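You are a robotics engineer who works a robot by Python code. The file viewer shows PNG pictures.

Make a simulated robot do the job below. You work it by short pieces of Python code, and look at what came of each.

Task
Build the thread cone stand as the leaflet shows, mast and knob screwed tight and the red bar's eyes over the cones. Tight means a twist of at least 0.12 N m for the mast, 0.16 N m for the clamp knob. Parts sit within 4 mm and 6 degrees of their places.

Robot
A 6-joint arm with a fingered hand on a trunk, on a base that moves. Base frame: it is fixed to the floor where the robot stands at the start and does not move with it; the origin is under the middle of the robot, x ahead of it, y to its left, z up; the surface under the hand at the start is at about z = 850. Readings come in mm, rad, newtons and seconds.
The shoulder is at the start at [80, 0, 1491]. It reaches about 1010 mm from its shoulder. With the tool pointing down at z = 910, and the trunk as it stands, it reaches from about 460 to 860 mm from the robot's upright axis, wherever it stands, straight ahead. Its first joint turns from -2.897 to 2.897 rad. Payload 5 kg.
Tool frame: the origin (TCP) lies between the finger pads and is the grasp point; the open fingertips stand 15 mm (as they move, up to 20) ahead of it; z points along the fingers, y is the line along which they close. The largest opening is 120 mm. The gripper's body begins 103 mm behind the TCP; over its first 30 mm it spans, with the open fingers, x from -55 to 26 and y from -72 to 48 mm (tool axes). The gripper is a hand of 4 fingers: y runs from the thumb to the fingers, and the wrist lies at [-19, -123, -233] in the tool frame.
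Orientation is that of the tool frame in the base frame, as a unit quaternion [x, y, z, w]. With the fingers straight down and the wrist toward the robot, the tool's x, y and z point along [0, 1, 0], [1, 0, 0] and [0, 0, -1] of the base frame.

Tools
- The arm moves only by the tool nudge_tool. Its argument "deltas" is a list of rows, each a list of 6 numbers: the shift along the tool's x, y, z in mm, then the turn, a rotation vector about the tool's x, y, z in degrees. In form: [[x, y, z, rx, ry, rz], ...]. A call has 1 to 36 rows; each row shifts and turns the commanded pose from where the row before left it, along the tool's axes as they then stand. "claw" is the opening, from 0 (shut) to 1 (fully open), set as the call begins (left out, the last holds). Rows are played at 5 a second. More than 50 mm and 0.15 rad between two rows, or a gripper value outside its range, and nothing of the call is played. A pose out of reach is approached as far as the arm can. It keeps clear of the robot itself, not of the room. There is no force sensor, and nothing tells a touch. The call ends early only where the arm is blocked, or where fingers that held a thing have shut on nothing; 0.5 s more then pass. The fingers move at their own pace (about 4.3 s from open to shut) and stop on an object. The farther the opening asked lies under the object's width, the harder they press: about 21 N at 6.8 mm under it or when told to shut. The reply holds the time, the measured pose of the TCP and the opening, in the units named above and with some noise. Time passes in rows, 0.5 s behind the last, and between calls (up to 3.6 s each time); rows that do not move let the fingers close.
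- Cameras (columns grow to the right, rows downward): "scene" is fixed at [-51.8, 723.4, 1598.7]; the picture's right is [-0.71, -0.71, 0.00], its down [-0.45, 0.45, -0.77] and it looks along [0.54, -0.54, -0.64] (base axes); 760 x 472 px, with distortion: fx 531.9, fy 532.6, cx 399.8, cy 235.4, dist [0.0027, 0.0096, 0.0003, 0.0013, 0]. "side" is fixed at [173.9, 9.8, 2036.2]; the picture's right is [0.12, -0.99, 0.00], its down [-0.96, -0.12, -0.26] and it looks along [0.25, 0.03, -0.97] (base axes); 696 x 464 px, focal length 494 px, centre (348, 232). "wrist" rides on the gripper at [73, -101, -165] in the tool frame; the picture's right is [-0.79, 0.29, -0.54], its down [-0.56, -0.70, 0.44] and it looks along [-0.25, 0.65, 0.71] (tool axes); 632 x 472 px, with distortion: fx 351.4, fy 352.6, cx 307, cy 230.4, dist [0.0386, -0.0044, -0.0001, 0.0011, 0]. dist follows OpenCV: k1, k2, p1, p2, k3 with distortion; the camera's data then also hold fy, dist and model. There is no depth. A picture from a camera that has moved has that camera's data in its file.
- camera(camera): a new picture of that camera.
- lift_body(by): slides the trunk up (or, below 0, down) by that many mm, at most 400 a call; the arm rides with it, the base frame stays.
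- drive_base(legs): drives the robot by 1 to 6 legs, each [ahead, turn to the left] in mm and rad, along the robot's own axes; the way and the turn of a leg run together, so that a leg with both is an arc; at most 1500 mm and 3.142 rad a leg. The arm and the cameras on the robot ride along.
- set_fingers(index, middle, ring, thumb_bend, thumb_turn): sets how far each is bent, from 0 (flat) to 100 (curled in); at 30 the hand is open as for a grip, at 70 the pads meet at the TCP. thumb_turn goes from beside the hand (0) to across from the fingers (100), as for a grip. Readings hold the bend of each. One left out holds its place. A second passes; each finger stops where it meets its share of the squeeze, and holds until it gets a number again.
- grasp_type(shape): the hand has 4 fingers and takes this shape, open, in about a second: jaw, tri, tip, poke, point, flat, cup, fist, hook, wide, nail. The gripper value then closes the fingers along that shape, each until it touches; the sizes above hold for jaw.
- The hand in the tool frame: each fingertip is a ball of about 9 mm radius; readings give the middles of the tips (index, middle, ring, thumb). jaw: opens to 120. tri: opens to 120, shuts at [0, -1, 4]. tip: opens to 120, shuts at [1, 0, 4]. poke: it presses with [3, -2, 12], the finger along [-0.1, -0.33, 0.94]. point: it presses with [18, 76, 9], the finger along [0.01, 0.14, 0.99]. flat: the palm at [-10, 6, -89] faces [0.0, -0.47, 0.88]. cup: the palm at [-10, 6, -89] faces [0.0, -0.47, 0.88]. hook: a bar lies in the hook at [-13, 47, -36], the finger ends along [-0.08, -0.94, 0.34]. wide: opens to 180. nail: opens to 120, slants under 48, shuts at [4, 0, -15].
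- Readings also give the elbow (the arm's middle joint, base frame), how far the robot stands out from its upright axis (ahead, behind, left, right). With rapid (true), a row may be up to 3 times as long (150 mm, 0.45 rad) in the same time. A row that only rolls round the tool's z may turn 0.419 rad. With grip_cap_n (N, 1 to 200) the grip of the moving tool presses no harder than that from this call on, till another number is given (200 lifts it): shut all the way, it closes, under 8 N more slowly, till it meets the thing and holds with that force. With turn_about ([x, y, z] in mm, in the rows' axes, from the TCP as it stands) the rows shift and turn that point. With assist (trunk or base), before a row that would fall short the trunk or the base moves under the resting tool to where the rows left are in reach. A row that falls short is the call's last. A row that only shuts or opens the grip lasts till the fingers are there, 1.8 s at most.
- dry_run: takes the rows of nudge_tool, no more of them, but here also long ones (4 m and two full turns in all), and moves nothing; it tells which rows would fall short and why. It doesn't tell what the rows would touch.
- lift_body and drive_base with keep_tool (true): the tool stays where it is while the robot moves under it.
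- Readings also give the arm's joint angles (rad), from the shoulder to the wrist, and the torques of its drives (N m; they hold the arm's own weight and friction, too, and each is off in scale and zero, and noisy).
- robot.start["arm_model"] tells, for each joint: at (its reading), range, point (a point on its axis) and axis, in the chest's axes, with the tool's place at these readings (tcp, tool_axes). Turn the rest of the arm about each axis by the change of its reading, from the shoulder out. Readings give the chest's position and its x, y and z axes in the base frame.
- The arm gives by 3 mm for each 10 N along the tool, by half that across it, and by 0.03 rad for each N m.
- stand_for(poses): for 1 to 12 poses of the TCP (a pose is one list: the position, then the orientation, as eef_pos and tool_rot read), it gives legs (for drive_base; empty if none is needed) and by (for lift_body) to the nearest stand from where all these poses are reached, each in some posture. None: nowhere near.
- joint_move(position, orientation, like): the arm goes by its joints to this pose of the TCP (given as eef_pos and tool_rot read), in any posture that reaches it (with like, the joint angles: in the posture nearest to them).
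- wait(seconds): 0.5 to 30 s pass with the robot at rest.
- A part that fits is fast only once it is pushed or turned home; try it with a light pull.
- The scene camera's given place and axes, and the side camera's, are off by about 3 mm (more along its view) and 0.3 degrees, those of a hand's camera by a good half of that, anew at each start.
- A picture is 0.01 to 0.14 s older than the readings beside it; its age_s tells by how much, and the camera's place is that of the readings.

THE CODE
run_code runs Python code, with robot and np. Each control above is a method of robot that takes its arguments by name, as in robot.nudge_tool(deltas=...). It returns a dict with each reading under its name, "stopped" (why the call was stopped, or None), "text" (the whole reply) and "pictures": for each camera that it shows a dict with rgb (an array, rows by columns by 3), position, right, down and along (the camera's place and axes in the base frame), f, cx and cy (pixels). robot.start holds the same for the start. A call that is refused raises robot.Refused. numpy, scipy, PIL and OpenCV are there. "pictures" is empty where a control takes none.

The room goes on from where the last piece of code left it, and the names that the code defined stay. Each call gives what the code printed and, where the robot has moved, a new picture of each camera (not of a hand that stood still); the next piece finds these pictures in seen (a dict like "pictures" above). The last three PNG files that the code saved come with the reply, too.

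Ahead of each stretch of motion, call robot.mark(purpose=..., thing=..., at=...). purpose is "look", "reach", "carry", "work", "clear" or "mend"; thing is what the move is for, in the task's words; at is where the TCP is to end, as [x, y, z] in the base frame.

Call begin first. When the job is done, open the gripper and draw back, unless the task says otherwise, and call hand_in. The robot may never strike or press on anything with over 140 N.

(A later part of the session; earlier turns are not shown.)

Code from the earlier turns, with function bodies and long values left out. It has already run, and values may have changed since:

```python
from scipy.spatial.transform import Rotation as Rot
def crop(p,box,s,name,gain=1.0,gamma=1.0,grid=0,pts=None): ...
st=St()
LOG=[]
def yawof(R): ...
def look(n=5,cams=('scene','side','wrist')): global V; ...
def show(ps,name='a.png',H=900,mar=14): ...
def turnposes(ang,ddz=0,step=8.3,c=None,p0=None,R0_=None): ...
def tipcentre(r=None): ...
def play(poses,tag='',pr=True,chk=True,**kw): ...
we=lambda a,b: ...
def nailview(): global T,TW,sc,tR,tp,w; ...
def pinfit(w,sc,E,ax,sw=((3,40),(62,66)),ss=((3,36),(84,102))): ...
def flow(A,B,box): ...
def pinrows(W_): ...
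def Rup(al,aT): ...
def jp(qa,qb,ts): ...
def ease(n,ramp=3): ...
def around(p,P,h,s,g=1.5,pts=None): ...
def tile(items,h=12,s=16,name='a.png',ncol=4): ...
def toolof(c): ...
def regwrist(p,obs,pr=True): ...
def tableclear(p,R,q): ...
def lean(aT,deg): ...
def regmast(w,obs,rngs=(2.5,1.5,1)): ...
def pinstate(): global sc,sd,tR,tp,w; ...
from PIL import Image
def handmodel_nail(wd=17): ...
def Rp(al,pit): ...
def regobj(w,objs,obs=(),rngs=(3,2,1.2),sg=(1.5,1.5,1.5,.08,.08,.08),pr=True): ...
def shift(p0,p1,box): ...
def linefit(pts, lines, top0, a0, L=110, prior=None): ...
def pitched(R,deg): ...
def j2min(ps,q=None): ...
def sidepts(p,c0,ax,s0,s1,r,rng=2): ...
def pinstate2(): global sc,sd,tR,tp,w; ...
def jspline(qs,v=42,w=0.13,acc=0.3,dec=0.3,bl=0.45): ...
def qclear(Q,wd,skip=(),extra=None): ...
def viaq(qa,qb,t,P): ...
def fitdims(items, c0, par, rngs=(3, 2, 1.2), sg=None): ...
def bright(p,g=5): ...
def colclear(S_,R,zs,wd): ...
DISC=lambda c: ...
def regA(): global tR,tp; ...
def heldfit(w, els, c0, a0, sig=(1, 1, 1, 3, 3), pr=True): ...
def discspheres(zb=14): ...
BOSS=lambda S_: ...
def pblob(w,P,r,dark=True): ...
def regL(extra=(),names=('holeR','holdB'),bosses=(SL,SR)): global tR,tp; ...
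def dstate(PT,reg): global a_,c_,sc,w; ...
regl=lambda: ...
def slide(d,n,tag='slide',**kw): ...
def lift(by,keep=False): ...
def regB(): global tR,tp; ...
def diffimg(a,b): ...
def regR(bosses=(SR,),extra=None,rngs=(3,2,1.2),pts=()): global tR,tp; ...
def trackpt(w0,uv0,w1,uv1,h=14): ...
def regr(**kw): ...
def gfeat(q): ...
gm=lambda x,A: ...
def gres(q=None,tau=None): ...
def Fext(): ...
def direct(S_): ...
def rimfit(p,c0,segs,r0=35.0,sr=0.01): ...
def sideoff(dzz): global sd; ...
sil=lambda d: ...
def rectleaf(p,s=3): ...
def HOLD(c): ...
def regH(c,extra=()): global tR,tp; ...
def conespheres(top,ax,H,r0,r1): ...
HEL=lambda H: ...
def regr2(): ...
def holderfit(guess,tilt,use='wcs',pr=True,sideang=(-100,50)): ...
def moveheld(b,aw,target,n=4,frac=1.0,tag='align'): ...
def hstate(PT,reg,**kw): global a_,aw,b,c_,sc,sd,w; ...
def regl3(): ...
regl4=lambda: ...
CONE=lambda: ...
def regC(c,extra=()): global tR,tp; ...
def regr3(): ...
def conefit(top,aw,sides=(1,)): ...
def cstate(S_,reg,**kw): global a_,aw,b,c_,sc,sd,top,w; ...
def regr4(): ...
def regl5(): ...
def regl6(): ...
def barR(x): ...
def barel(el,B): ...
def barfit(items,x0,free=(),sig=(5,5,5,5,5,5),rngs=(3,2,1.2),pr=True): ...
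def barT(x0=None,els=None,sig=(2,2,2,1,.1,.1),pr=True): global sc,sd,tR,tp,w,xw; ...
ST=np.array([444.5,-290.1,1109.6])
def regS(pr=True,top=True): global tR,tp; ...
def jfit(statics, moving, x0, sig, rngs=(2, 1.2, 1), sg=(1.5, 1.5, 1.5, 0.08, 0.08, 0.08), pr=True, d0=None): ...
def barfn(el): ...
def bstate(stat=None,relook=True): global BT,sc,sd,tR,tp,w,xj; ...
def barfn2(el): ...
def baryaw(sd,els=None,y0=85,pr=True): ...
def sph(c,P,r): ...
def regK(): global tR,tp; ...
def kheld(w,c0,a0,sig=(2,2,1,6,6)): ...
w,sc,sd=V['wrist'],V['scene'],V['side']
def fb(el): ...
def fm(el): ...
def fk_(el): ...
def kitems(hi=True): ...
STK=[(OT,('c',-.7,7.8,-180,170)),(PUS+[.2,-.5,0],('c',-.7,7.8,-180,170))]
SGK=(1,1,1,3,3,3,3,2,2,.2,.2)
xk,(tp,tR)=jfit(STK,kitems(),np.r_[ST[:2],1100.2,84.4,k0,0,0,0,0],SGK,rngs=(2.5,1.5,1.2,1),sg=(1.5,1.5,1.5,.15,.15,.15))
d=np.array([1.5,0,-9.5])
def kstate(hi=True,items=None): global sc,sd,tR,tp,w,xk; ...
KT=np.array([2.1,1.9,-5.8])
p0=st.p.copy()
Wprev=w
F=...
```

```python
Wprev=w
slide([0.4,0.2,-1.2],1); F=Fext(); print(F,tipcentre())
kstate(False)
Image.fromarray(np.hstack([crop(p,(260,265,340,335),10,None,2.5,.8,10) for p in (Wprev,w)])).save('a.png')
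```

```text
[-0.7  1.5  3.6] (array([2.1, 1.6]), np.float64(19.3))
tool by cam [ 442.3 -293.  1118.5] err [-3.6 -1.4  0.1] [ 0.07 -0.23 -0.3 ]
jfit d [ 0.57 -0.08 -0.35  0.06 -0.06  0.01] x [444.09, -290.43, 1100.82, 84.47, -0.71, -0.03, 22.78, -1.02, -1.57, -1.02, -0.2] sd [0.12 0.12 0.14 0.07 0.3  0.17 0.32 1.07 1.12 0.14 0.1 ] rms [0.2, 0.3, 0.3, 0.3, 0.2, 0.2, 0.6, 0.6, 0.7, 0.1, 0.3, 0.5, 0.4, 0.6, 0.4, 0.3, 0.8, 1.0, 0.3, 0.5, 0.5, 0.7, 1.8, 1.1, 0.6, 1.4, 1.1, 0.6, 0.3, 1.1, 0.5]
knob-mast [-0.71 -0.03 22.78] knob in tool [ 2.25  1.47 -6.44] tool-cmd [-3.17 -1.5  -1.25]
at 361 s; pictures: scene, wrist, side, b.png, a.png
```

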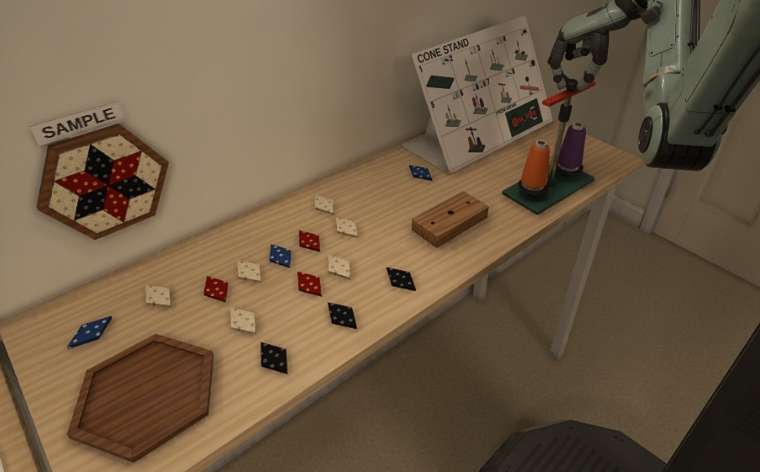

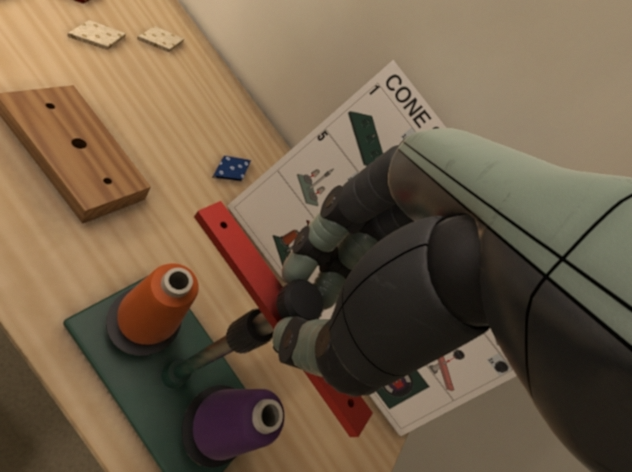

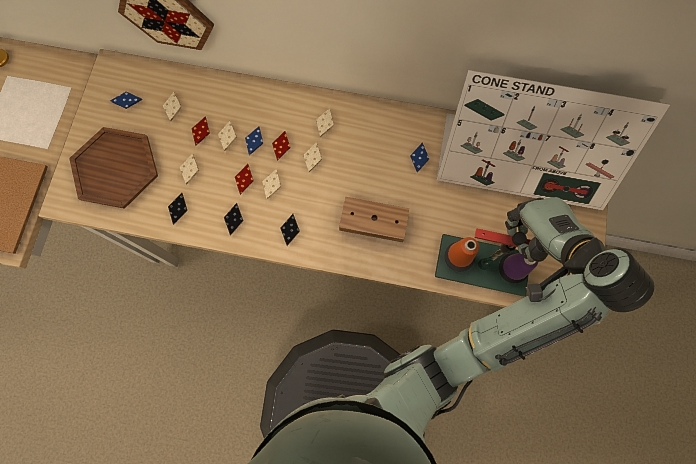

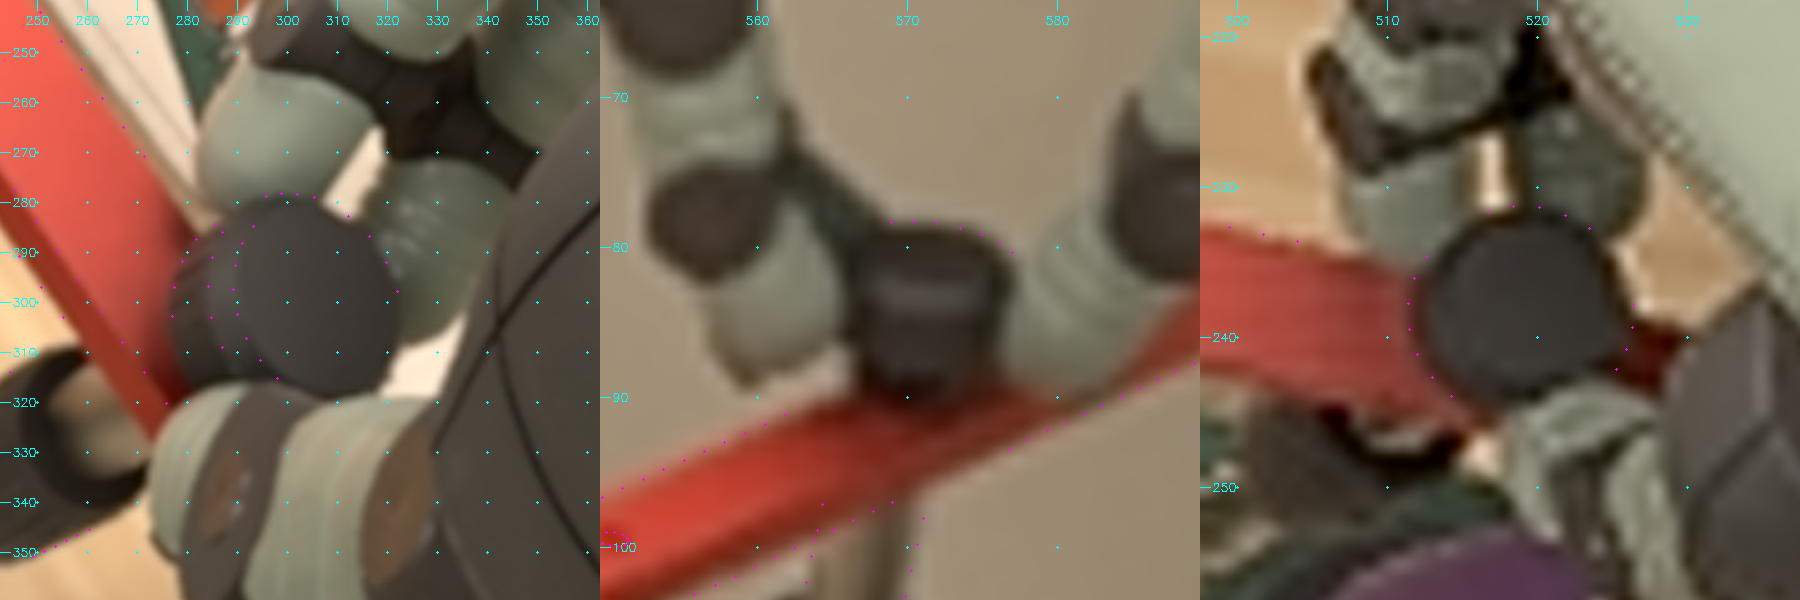

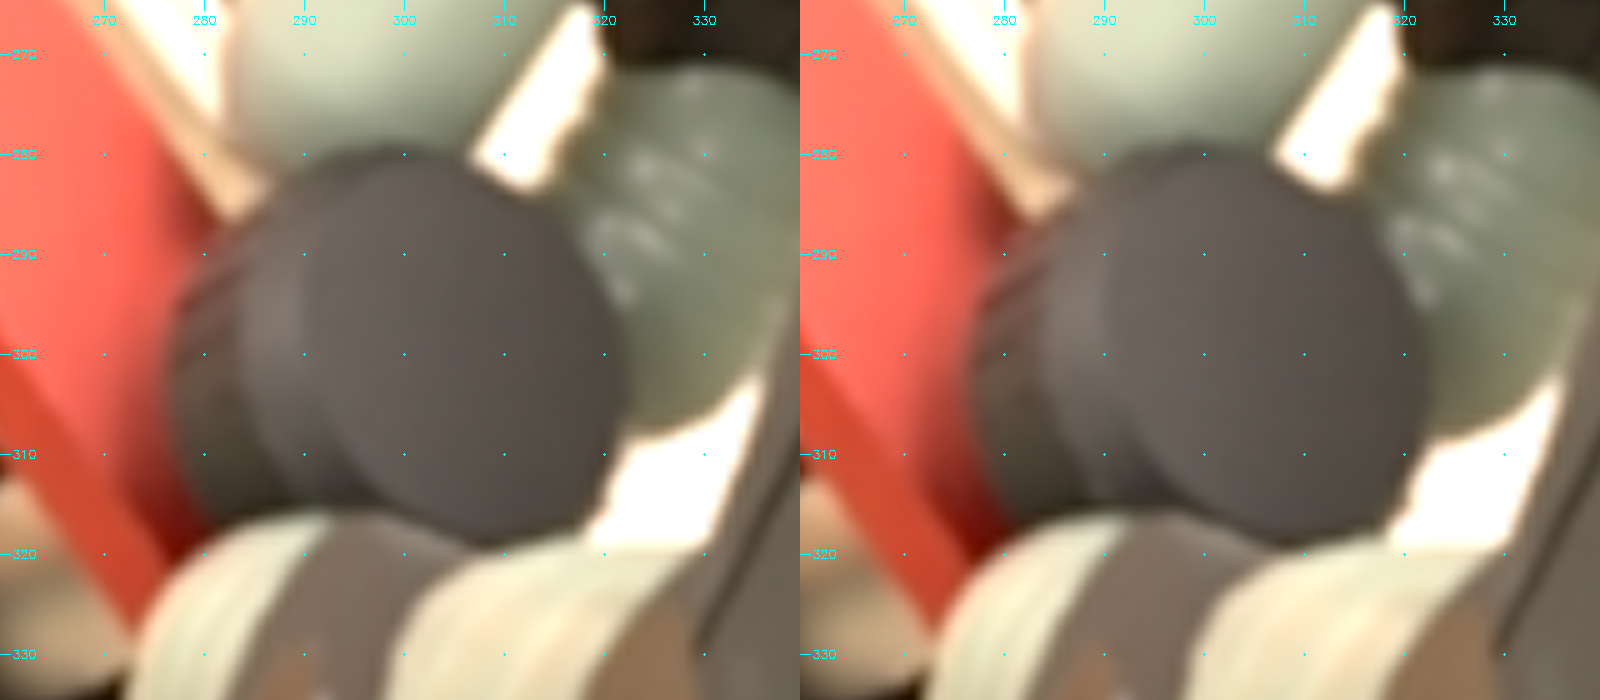

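```python
robot.mark(purpose='work',thing='clamp knob',at=[float(ST[0]),float(ST[1]),1118.0])
for l in LOG[10:38]:
    if l['tag'].endswith('back') or l['tag']=='open': print(l['tag'],round(yawof(l['R'])),(np.array(l['r']['eef_pos'])-l['p']).round(1))
cax=(st.p+st.R@np.array([2.0,1.6,0]))*[1,1,0]; print(cax)
play(turnposes(-118,-0.1,8.3,cax),'k1 turn'); print(Fext(),tipcentre())
look(20); w,sc,sd=V['wrist'],V['scene'],V['side']
Image.fromarray(np.hstack([around(w,ST+[0,0,10],60,5,1.6),around(sc,ST+[0,0,5],30,10,1.5),around(sd,ST+[0,0,5],50,6,1.2)])).save('b.png')
```

```text
open -110 [ 1.9  0.1 -0.6]
back 40 [ 2.2 -1.4 -0.7]
s3 back 40 [ 1.2 -0.8 -0.7]
s4 back 40 [-0.4  1.3  1. ]
s5 back 40 [ 1.4 -0.9 -0.4]
s6 back 40 [2.1 0.8 0. ]
s7 back 40 [ 2.5 -0.6 -0.8]
s8 back 40 [1.  0.7 0.7]
back 40 [ 1.1  1.1 -1.2]
back 40 [ 0.6 -0.5 -0.8]
open -87 [-0.2 -1.1  0.5]
[ 446.75851999 -289.1304988     0.        ]
k1 turn t 364.4 stop: None | cmd [ 445.  -287.3 1118.3] yaw -98.0 err [-2.4 -0.7  0.8] rot [ 0.11 -0.01 -0.26] w 16.9 ch 1556.7
    tips [[11.3, 19.6, 5.2], [-12.2, 16.1, 4.7], [-32.9, -5.3, -77.9], [0.3, -17.6, 3.0]] bend [63.0, 66.0, 100.0, 64.0, 100.0] tau [0.16, 11.15, -0.05, 8.25, -1.62, 0.18, 0.03]
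[ 1.1 -0.3  0.2] (array([1.9, 2.2]), np.float64(19.8))
tool by cam [ 441.6 -287.7 1119.8] err [-3.4 -0.4  1.5] [ 0.17  0.03 -0.24]
at 364 s; pictures: scene, wrist, side, b.png
```

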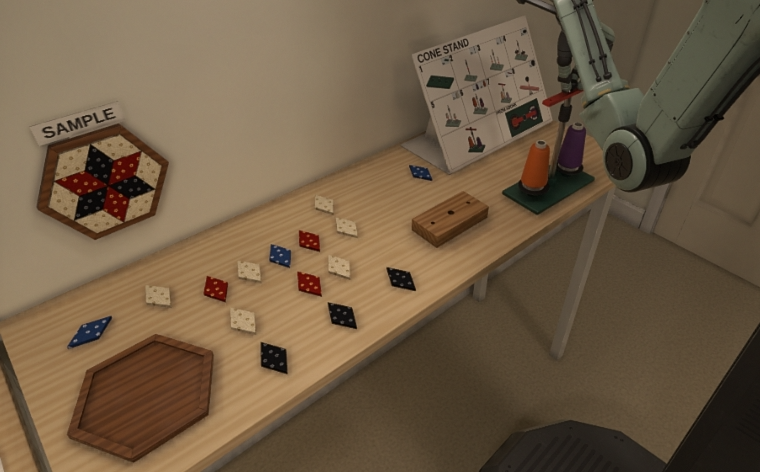

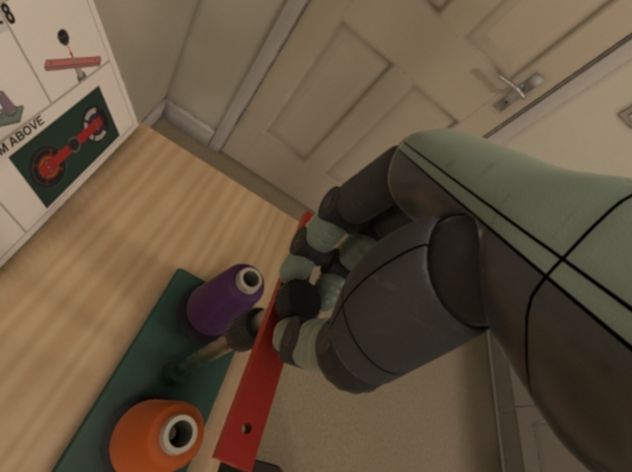

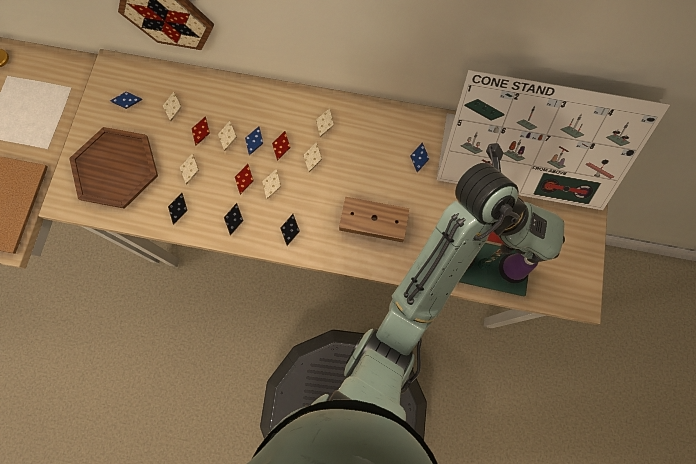

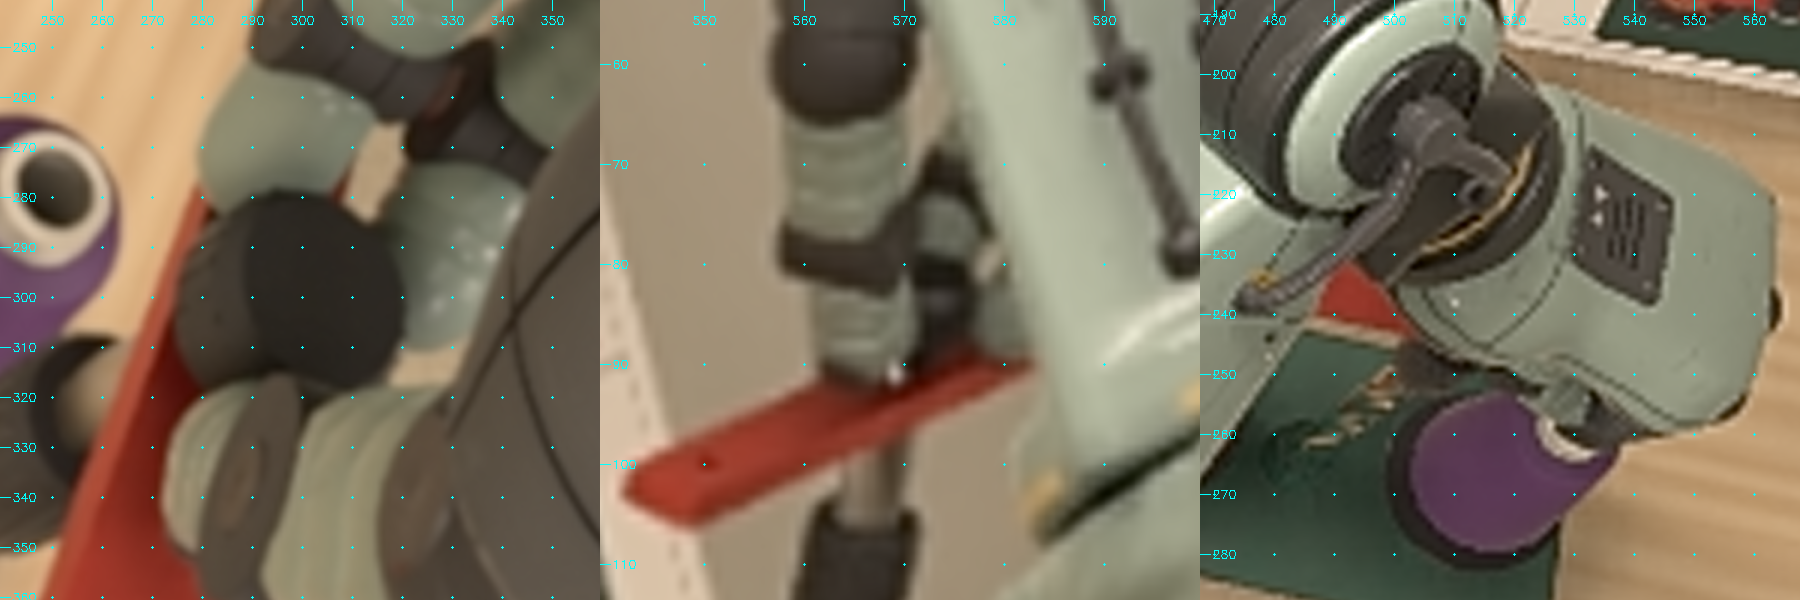

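```python
xbar=np.r_[443.07,-290.6,1100.8,84.5,0,0]; MX=np.array([444.05,-290.35,0.6])
def fixb(el):
    f=barfn(el); return lambda c,x:f(c,np.r_[xbar[:3],x[0],0,0])
def regE(pr=True):
    global tp,tR
    y,(tp,tR)=jfit(STK+[(MX,('s',1037,1055,12,12,(1,))),(MX,('c',1033,11.7,-30,60))],[(w,fixb(e)) for e in [('h',1),('l',-1,1,10,74),('l',-1,1,-74,-30),('l',1,0,35,74),('l',-1,0,15,74)]]+[(sc,fixb(e)) for e in [('l',-1,0,40,74),('l',1,1,30,74),('e',1,1),('h',1)]],[xbar[3]],[3],rngs=(4,2,1.2,1),sg=(1.5,1.5,1.5,.15,.15,.15),pr=pr)
    print('bar yaw',y.round(2),'tool-mast',(tp-MX-[0,0,1100.2]).round(2),'tool-cmd',(tp-st.p).round(2),'axis in tool',(tR.T@(np.r_[MX[:2],tp[2]]-tp)).round(2)); return y[0]
regE(); show([w],'b.png',800,20)
KH2=[(6,('c',0,11,-70,30)),(2,('c',-1.0,12.2,150,215)),(2,('c',-2,13,235,265)),(2,('c',-10,13,-85,-25))]
c,a=heldfit(w,KH2,KT,np.array([0,0,-1.]),sig=(1,1,.3,8,8)); print(c,np.degrees(a[:2]),tp+tR@c-MX-[0,0,1100.2])
c0,a0=heldfit(Wprev,KH2,KT,np.array([0,0,-1.]),sig=(1,1,.3,8,8)); print(c0,np.degrees(a0[:2]))
Image.fromarray(np.hstack([crop(p,(260,265,340,335),10,None,g,.8,10,p['hv']) for p,g in ((Wprev,2.5),(w,3.2))])).save('a.png')
```

```text
jfit d [-0.22 -0.34  0.46 -0.14  0.04 -0.24] x [84.71] sd [0.08] rms [0.5, 0.3, 1.3, 1.5, 1.0, 0.8, 1.1, 0.6, 0.3, 0.4, 0.3, 0.5, 0.3]
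bar yaw [84.71] tool-mast [-3.04  2.32 16.78] tool-cmd [-3.99 -0.77 -0.72] axis in tool [ 3.34  1.86 -0.03]
fit [ 3.13 -1.4   5.87 -2.46  0.4 ] sd [0.17 0.29 0.31 1.32 1.44] rms px [0.46, 0.65, 0.44, 0.78]
[ 3.13392     1.39846967 -5.87110905] [-2.45587952 -0.3978789 ] [-0.11824835  0.44660692 22.626244  ]
fit [ 1.97 -1.86  5.91 -2.01 -0.09] sd [0.16 0.27 0.32 1.   1.15] rms px [0.54, 0.44, 0.21, 0.79]
[ 1.96824551  1.86201055 -5.908858  ] [-2.01071206  0.09477087]
at 364 s; pictures: b.png, a.png
```

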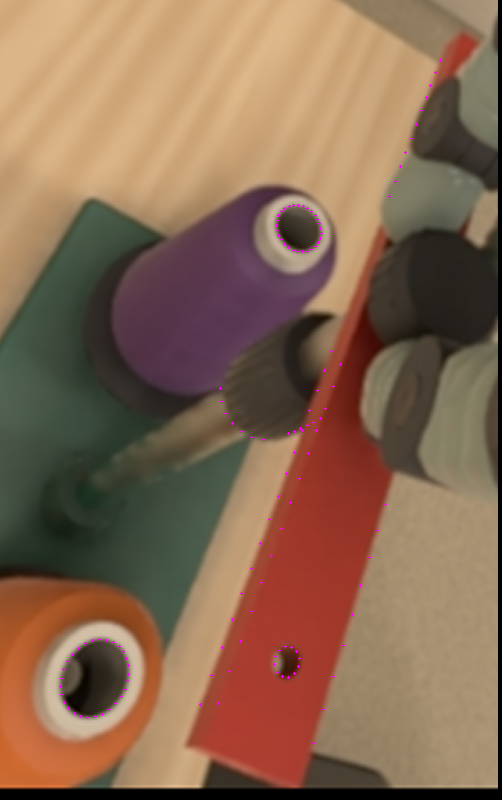

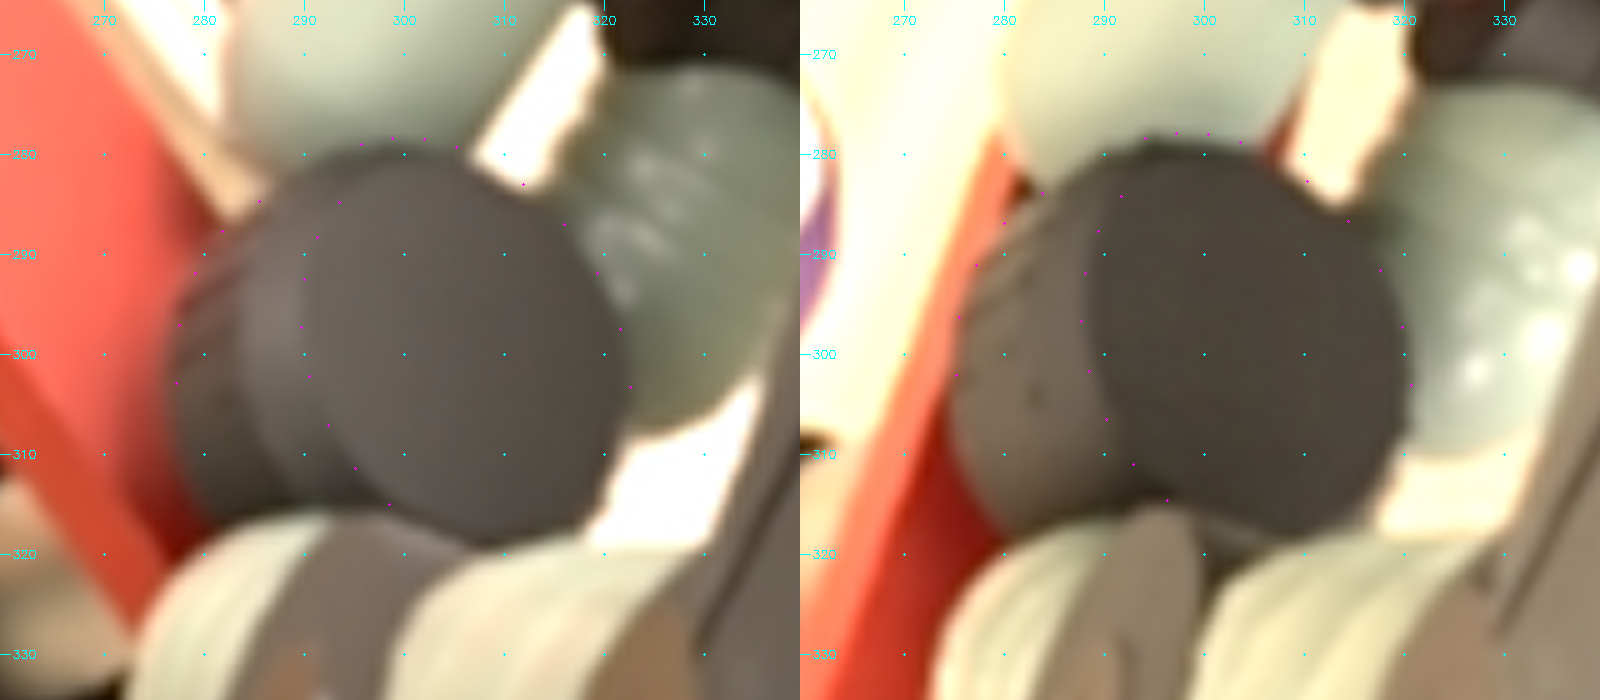

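```python
PAX=np.array([446.8,-289.3]); YA,YB=26,-100
def kback(z,op=0.30,tag='k back'):
    pp=np.r_[PAX,z]; ang=YA-yawof(st.R); R1=Rot.from_euler('z',7,degrees=True).as_matrix()@st.R
    play([(st.p,st.R),(pp,R1)]+turnposes(ang-7,0,18,pp*np.array([1,1,0]),pp,R1),tag,claw=op,pr=False)
kback(1122.8); print(Fext(),st.r['fingertips'],st.r['clock'])
KH=[(6,('c',0,11,-70,60)),(2,('c',-1.0,12.2,150,215)),(2,('c',-2,13,235,265)),(2,('c',-2,13,105,130)),(2,('c',-10,13,-85,10))]
def kfree(kz,pr=False,img=True):
    global w,sc,sd,xk,tp,tR
    look(12); w,sc,sd=V['wrist'],V['scene'],V['side']
    it=[i for j,i in enumerate(kitems(False)) if j not in (5,7)]
    xk,(tp,tR)=jfit(STK,it,np.r_[MX[:2],1100.8,xbar[3],-.3,0,kz,0,0,-1,-.2],(.1,.1,.1,3,.3,.3,3,.3,.3,.3,.3),rngs=(3.5,2,1.2,1),sg=(1.5,1.5,1.5,.15,.15,.15),pr=pr)
    print('bar yaw %.2f'%xk[3],'knob-mast',xk[4:7].round(2),'knob in tool',(tR.T@(xk[:3]+xk[4:7]-tp)).round(2),'tool-cmd',(tp-st.p).round(2),'tcp over bar %.1f'%(tp[2]-xk[2]))
    if img: Image.fromarray(np.hstack([around(w,ST+[0,0,10],60,5,1.6,np.vstack(w['ov'])),around(sc,ST+[0,0,5],20,15,1.5,np.vstack(sc['ov'])),around(sd,ST+[0,0,5],20,15,1.2,np.vstack(sd['ov']))])).save('b.png')
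    return xk[6],xk[3]
KZ=[kfree(22.5,True)[0]]; KI=[(w,sc)]
```

```text
[-0.4  0.4  0.6] [[11.2, 27.1, 4.4], [-11.2, 26.4, 4.7], [-33.0, -8.1, -66.3], [0.1, -28.2, 2.5]] 367.9
tool by cam [ 442.6 -291.3 1124.1] err [-4.2 -2.   1.3] [0.13 0.   0.03]
jfit d [-0.31  0.63 -0.02  0.2  -0.11 -0.  ] x [444.03, -290.33, 1100.81, 84.46, -0.52, -0.1, 22.03, 0.66, -0.07, -1.16, -0.25] sd [0.07 0.08 0.08 0.11 0.2  0.14 0.26 0.69 0.3  0.13 0.1 ] rms [0.3, 0.3, 0.4, 0.4, 0.2, 0.1, 0.5, 0.1, 0.3, 0.5, 0.5, 0.7, 0.5, 0.3, 0.8, 0.6, 0.3, 0.5, 0.5, 0.9, 1.4, 0.6, 2.0, 0.9, 1.4, 0.6, 0.5, 0.8, 0.6]
bar yaw 84.46 knob-mast [-0.52 -0.1  22.03] knob in tool [ 0.09  0.99 -1.05] tool-cmd [-4.14 -1.63 -1.01] tcp over bar 21.0
at 368 s; pictures: scene, wrist, side, b.png
```

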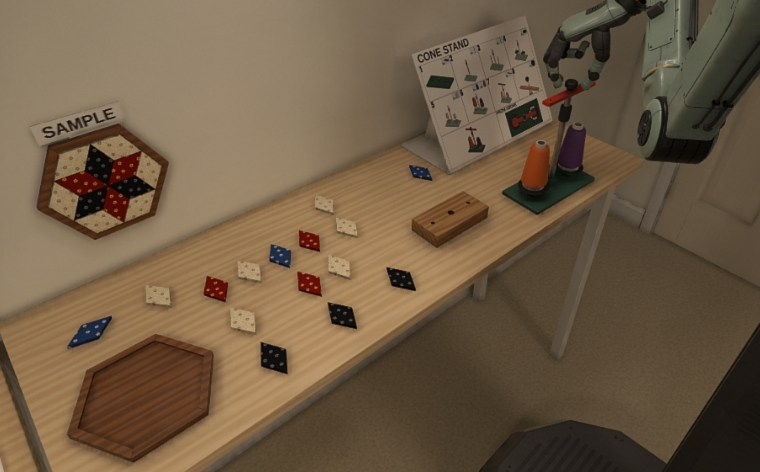

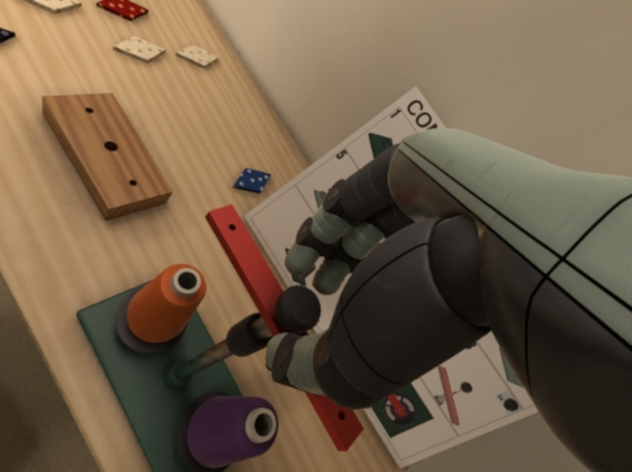

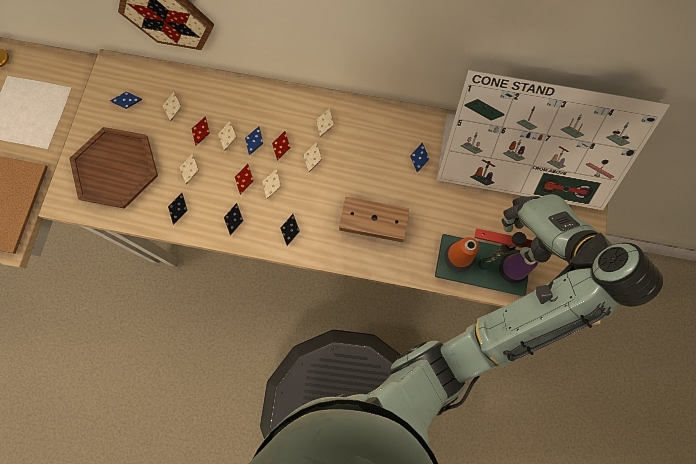

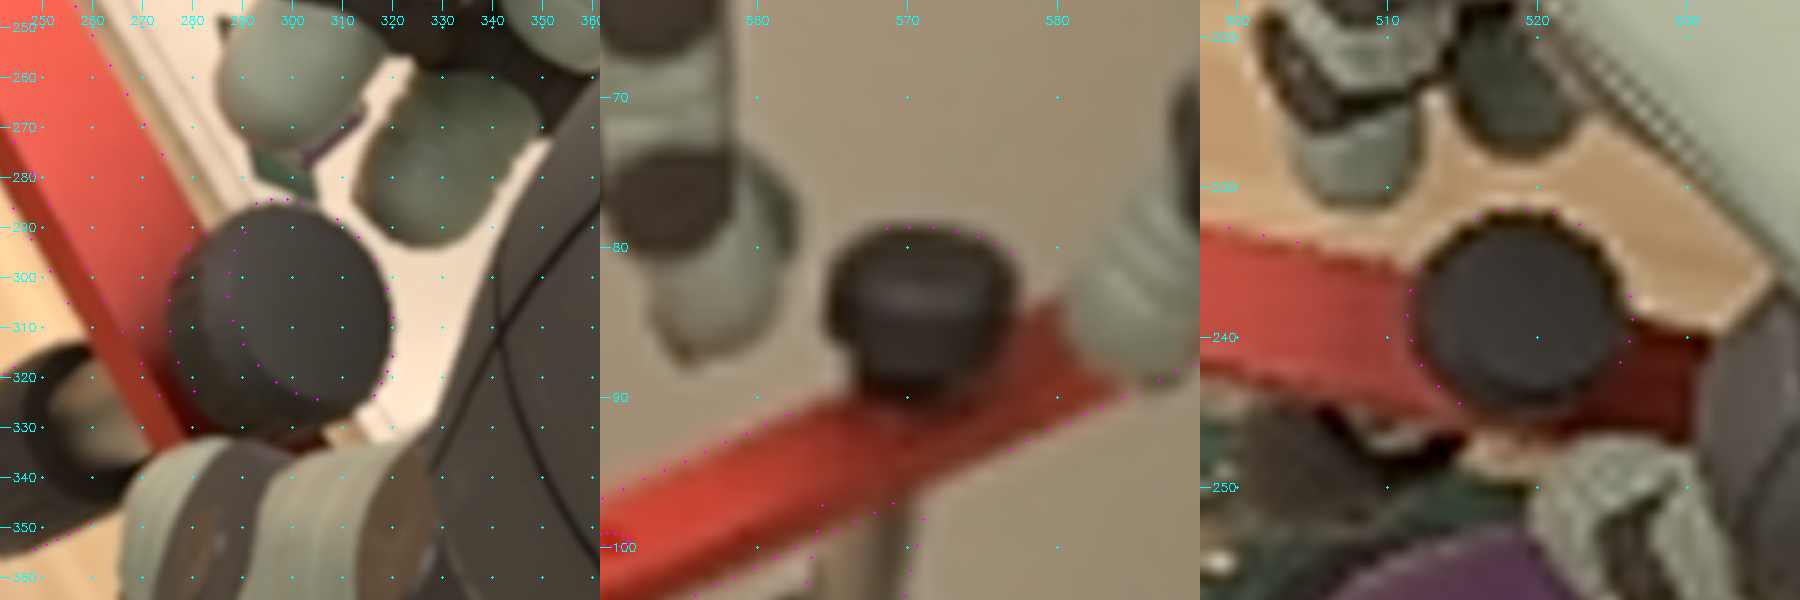

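```python
def kturn(ang=None,cap=10,pre=None,dzz=-0.8,tag='k turn',step=17):
    ang=(yawof(st.R)-YB) if ang is None else ang
    p=st.p+(0 if pre is None else np.array(pre,float))
    head=[(p,st.R)]*(1 if pre is None else 4)
    ps=turnposes(-ang,0,min(step,15.4),p*np.array([1,1,0]),p,st.R)
    ps=[(q+[0,0,dzz*.5],R) for q,R in ps]; ps[-1]=(ps[-1][0]+[0,0,dzz*.5],ps[-1][1])
    play(head+ps,tag,pr=False,claw=0,grip_cap_n=cap)
    print('turn t',st.r['clock'],'F',Fext(),'tips',[st.r['fingertips'][i] for i in (0,1,3)],'tau7',st.tau[-1],'lag',np.degrees(Rot.from_matrix(st.mR@st.R.T).as_rotvec()).round(2))
PAX=np.array([447.3,-289.0])
kturn(pre=[.5,.3,-1.3])
kback(1121.3); KZ.append(kfree(KZ[-1]-.3)[0]); KI.append((w,sc))
kturn()
kback(1121.0); KZ.append(kfree(KZ[-1]-.3)[0]); KI.append((w,sc))
Image.fromarray(np.hstack([around(s,ST+[0,0,3],14,20,1.8) for _,s in KI])).save('a.png')
```

```text
turn t 371.0 F [ 2.2  1.3 -1.3] tips [[11.8, 13.5, 3.5], [-11.6, 17.3, 4.4], [1.3, -19.9, 3.7]] tau7 0.09 lag [-0.26 -0.32 -0.21]
tool by cam [ 443.1 -290.3 1121.3] err [-4.2 -1.3 -0. ] [ 0.19 -0.2   0.22]
bar yaw 84.43 knob-mast [-0.58  0.   21.61] knob in tool [-0.24  0.49 -3.09] tool-cmd [-4.39 -1.28 -1.98] tcp over bar 18.5
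turn t 378.2 F [ 1.9  1.6 -2.4] tips [[10.6, 16.0, 3.9], [-11.9, 15.4, 4.1], [0.0, -20.1, 3.2]] tau7 0.04 lag [-0.02 -0.23 -0.33]
tool by cam [ 443.3 -292.3 1121.2] err [-4.  -3.3  0.2] [-0.11 -0.11 -0.32]
bar yaw 84.46 knob-mast [-0.58  0.1  21.38] knob in tool [ 0.89  1.44 -2.64] tool-cmd [-4.75 -2.66 -1.46] tcp over bar 18.7
at 382 s; pictures: scene, wrist, side, b.png, a.png
```

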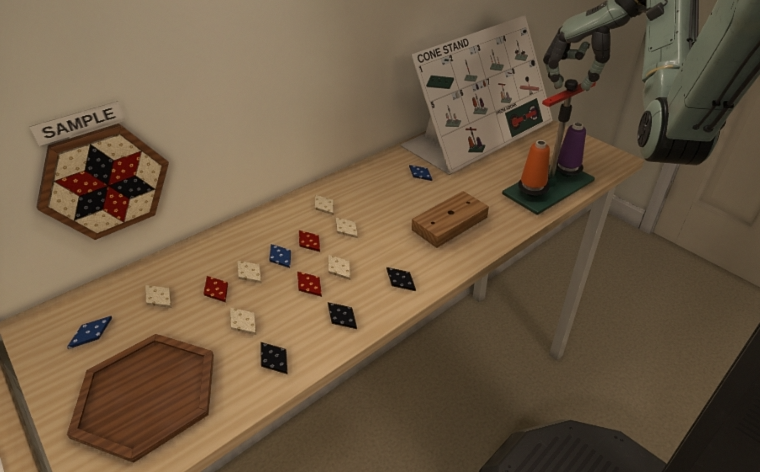

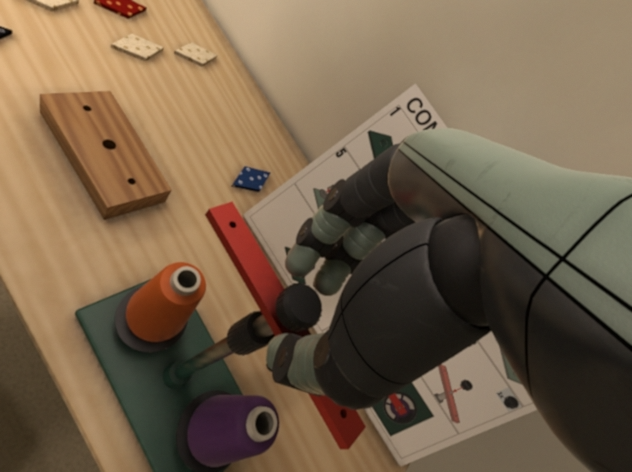

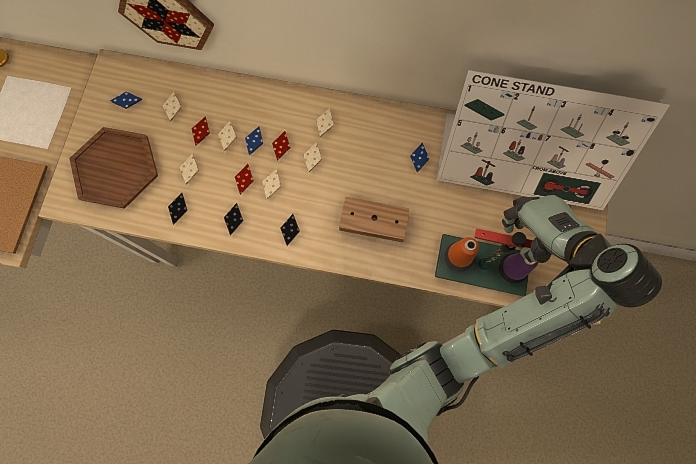

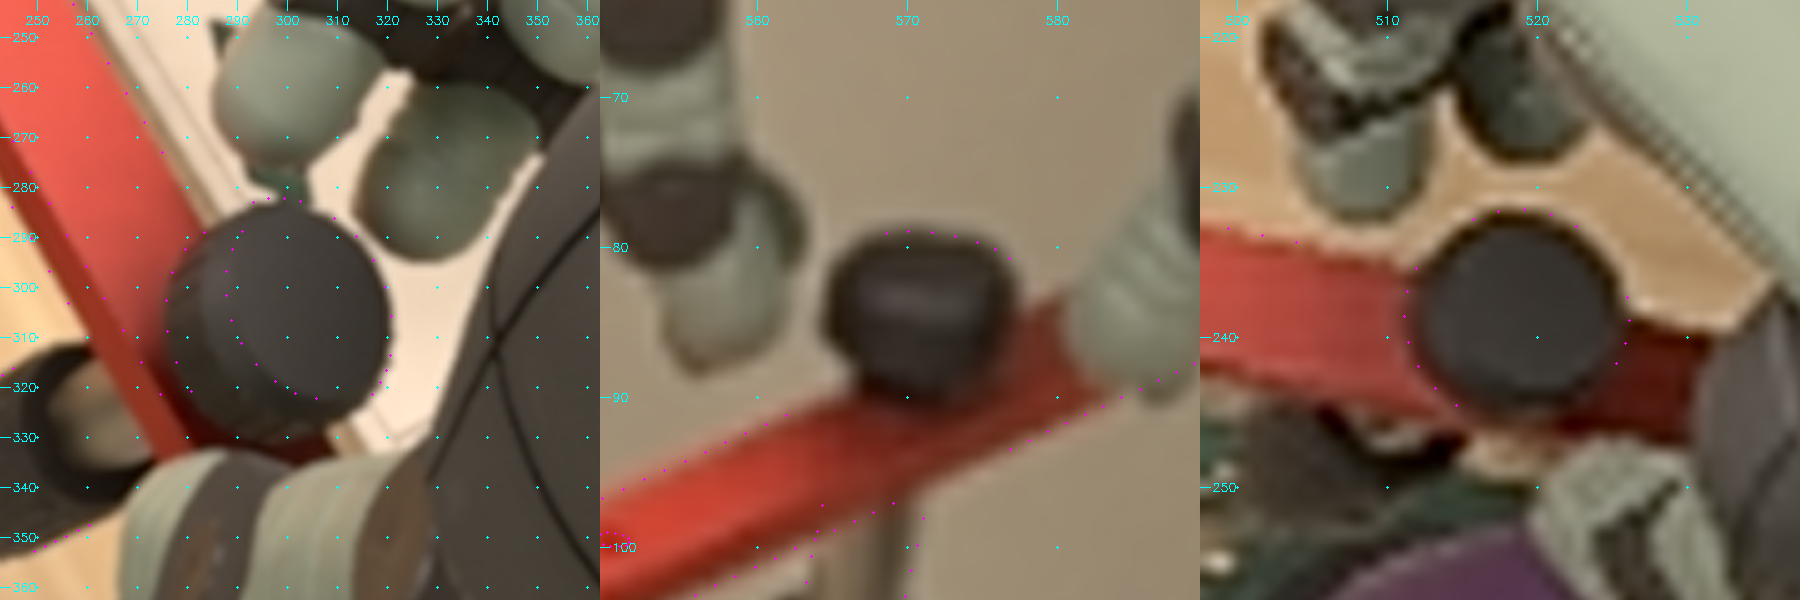

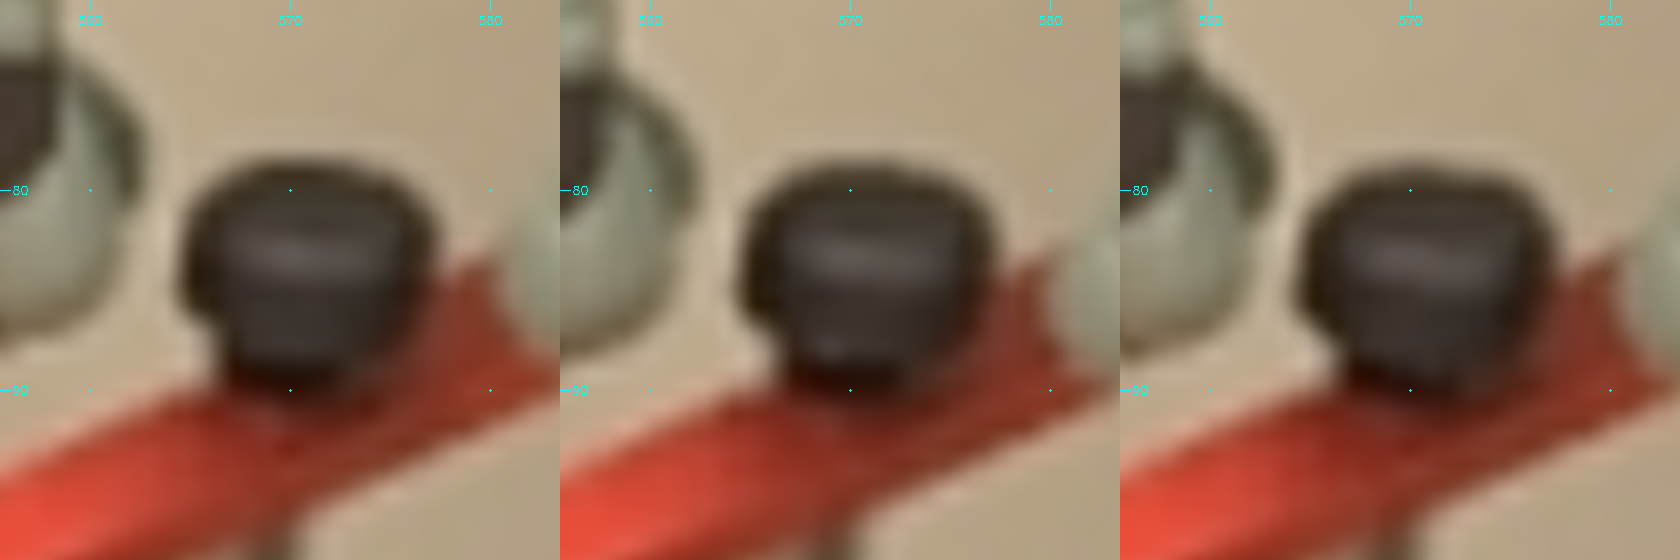

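```python
Rz=lambda a:Rot.from_euler('z',a,degrees=True).as_matrix()
def kback(z,op=0.30,tag='k back',ya=None):
    ya=YA if ya is None else ya
    zt=max(z,1120.5); pp=np.r_[PAX,zt]; ang=ya-yawof(st.R); R0_=st.R.copy(); mid=ang-15
    n=int(np.ceil((mid-28)/19))+2; wts=np.r_[14,[19]*(n-2),14]; a=8+np.cumsum(wts)/wts.sum()*mid
    play([(st.p,st.R),(pp,Rz(8)@R0_)]+[(pp,Rz(t)@R0_) for t in a]+[(np.r_[PAX,z],Rz(ang)@R0_)],tag,claw=op,pr=False)
PAX=np.array([447.7,-288.5]); kz=21.35
for i in range(5):
    kturn(dzz=-1.2)
    if st.r['fingertips'][3][0]<-1.6 or st.tau[-1]>0.2: print('resistance?'); break
    kz-=0.35
    kback(1121.3-(21.35-kz)); z_,y_=kfree(kz); KZ.append(z_); KI.append((w,sc))
    if abs(y_-84.45)>0.6 or abs(z_-kz)>0.5: print('check'); break
print(np.round(KZ,2))
Image.fromarray(np.hstack([around(s,ST+[0,0,3],10,16,1.8) for _,s in KI[-6:]])).save('a.png')
```

```text
turn t 385.6 F [ 0.7  1.5 -0.1] tips [[11.1, 17.3, 5.1], [-12.3, 15.9, 3.3], [0.0, -18.8, 3.8]] tau7 0.07 lag [-0.22  0.13 -0.33]
tool by cam [ 442.6 -289.4 1120.8] err [-5.1 -0.9 -0.2] [0.15 0.18 0.02]
bar yaw 84.47 knob-mast [-0.43 -0.04 20.93] knob in tool [-0.64 -0.26 -2.27] tool-cmd [-4.18 -1.13 -1.48] tcp over bar 18.7
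turn t 393.1 F [-0.6 -2.3 -0.2] tips [[12.2, 15.9, 4.9], [-11.5, 15.3, 5.0], [1.3, -21.0, 3.4]] tau7 0.05 lag [-0.13 -0.22 -0.44]
tool by cam [ 442.4 -289.7 1119.3] err [-5.3 -1.2 -1.3] [-0.14  0.02 -0.15]
bar yaw 84.46 knob-mast [-0.45  0.03 20.64] knob in tool [-0.32  0.17 -2.69] tool-cmd [-4.43 -1.53 -1.85] tcp over bar 18.0
turn t 400.5 F [ 0.1 -0.3  0.9] tips [[10.9, 13.9, 5.0], [-11.3, 16.0, 5.4], [2.1, -20.9, 2.6]] tau7 -0.01 lag [-0.12 -0.1  -0.33]
tool by cam [ 443.3 -291.2 1120.3] err [-4.4 -2.7  0.1] [ 0.05 -0.15 -0.08]
bar yaw 84.48 knob-mast [-0.54  0.06 20.38] knob in tool [ 0.47 -0.23 -2.38] tool-cmd [-3.81 -2.08 -1.46] tcp over bar 18.0
turn t 407.9 F [-0.1 -0.2 -1. ] tips [[11.6, 14.8, 4.5], [-11.0, 15.5, 5.1], [-0.2, -20.1, 3.0]] tau7 0.04 lag [-0.23  0.02 -0.21]
tool by cam [ 442.6 -291.  1120.1] err [-5.1 -2.5  0.2] [ 0.09 -0.02 -0.19]
bar yaw 84.51 knob-mast [-0.52  0.09 20.03] knob in tool [ 0.05  1.3  -2.67] tool-cmd [-5.37 -2.3  -1.75] tcp over bar 17.4
turn t 415.0 F [ 1.6  2.4 -0.6] tips [[10.2, 17.0, 5.0], [-10.7, 16.8, 4.1], [-0.1, -19.4, 3.5]] tau7 0.04 lag [ 0.08 -0.35 -0.44]
tool by cam [ 444.2 -290.1 1119.6] err [-3.5 -1.6  0. ] [-0.15 -0.06 -0.32]
bar yaw 84.46 knob-mast [-0.43 -0.02 19.52] knob in tool [ 0.37 -0.7  -2.45] tool-cmd [-3.33 -1.88 -1.68] tcp over bar 17.1
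[22.03 21.61 21.38 20.93 20.64 20.38 20.03 19.52]
at 418 s; pictures: scene, wrist, side, b.png, a.png
```

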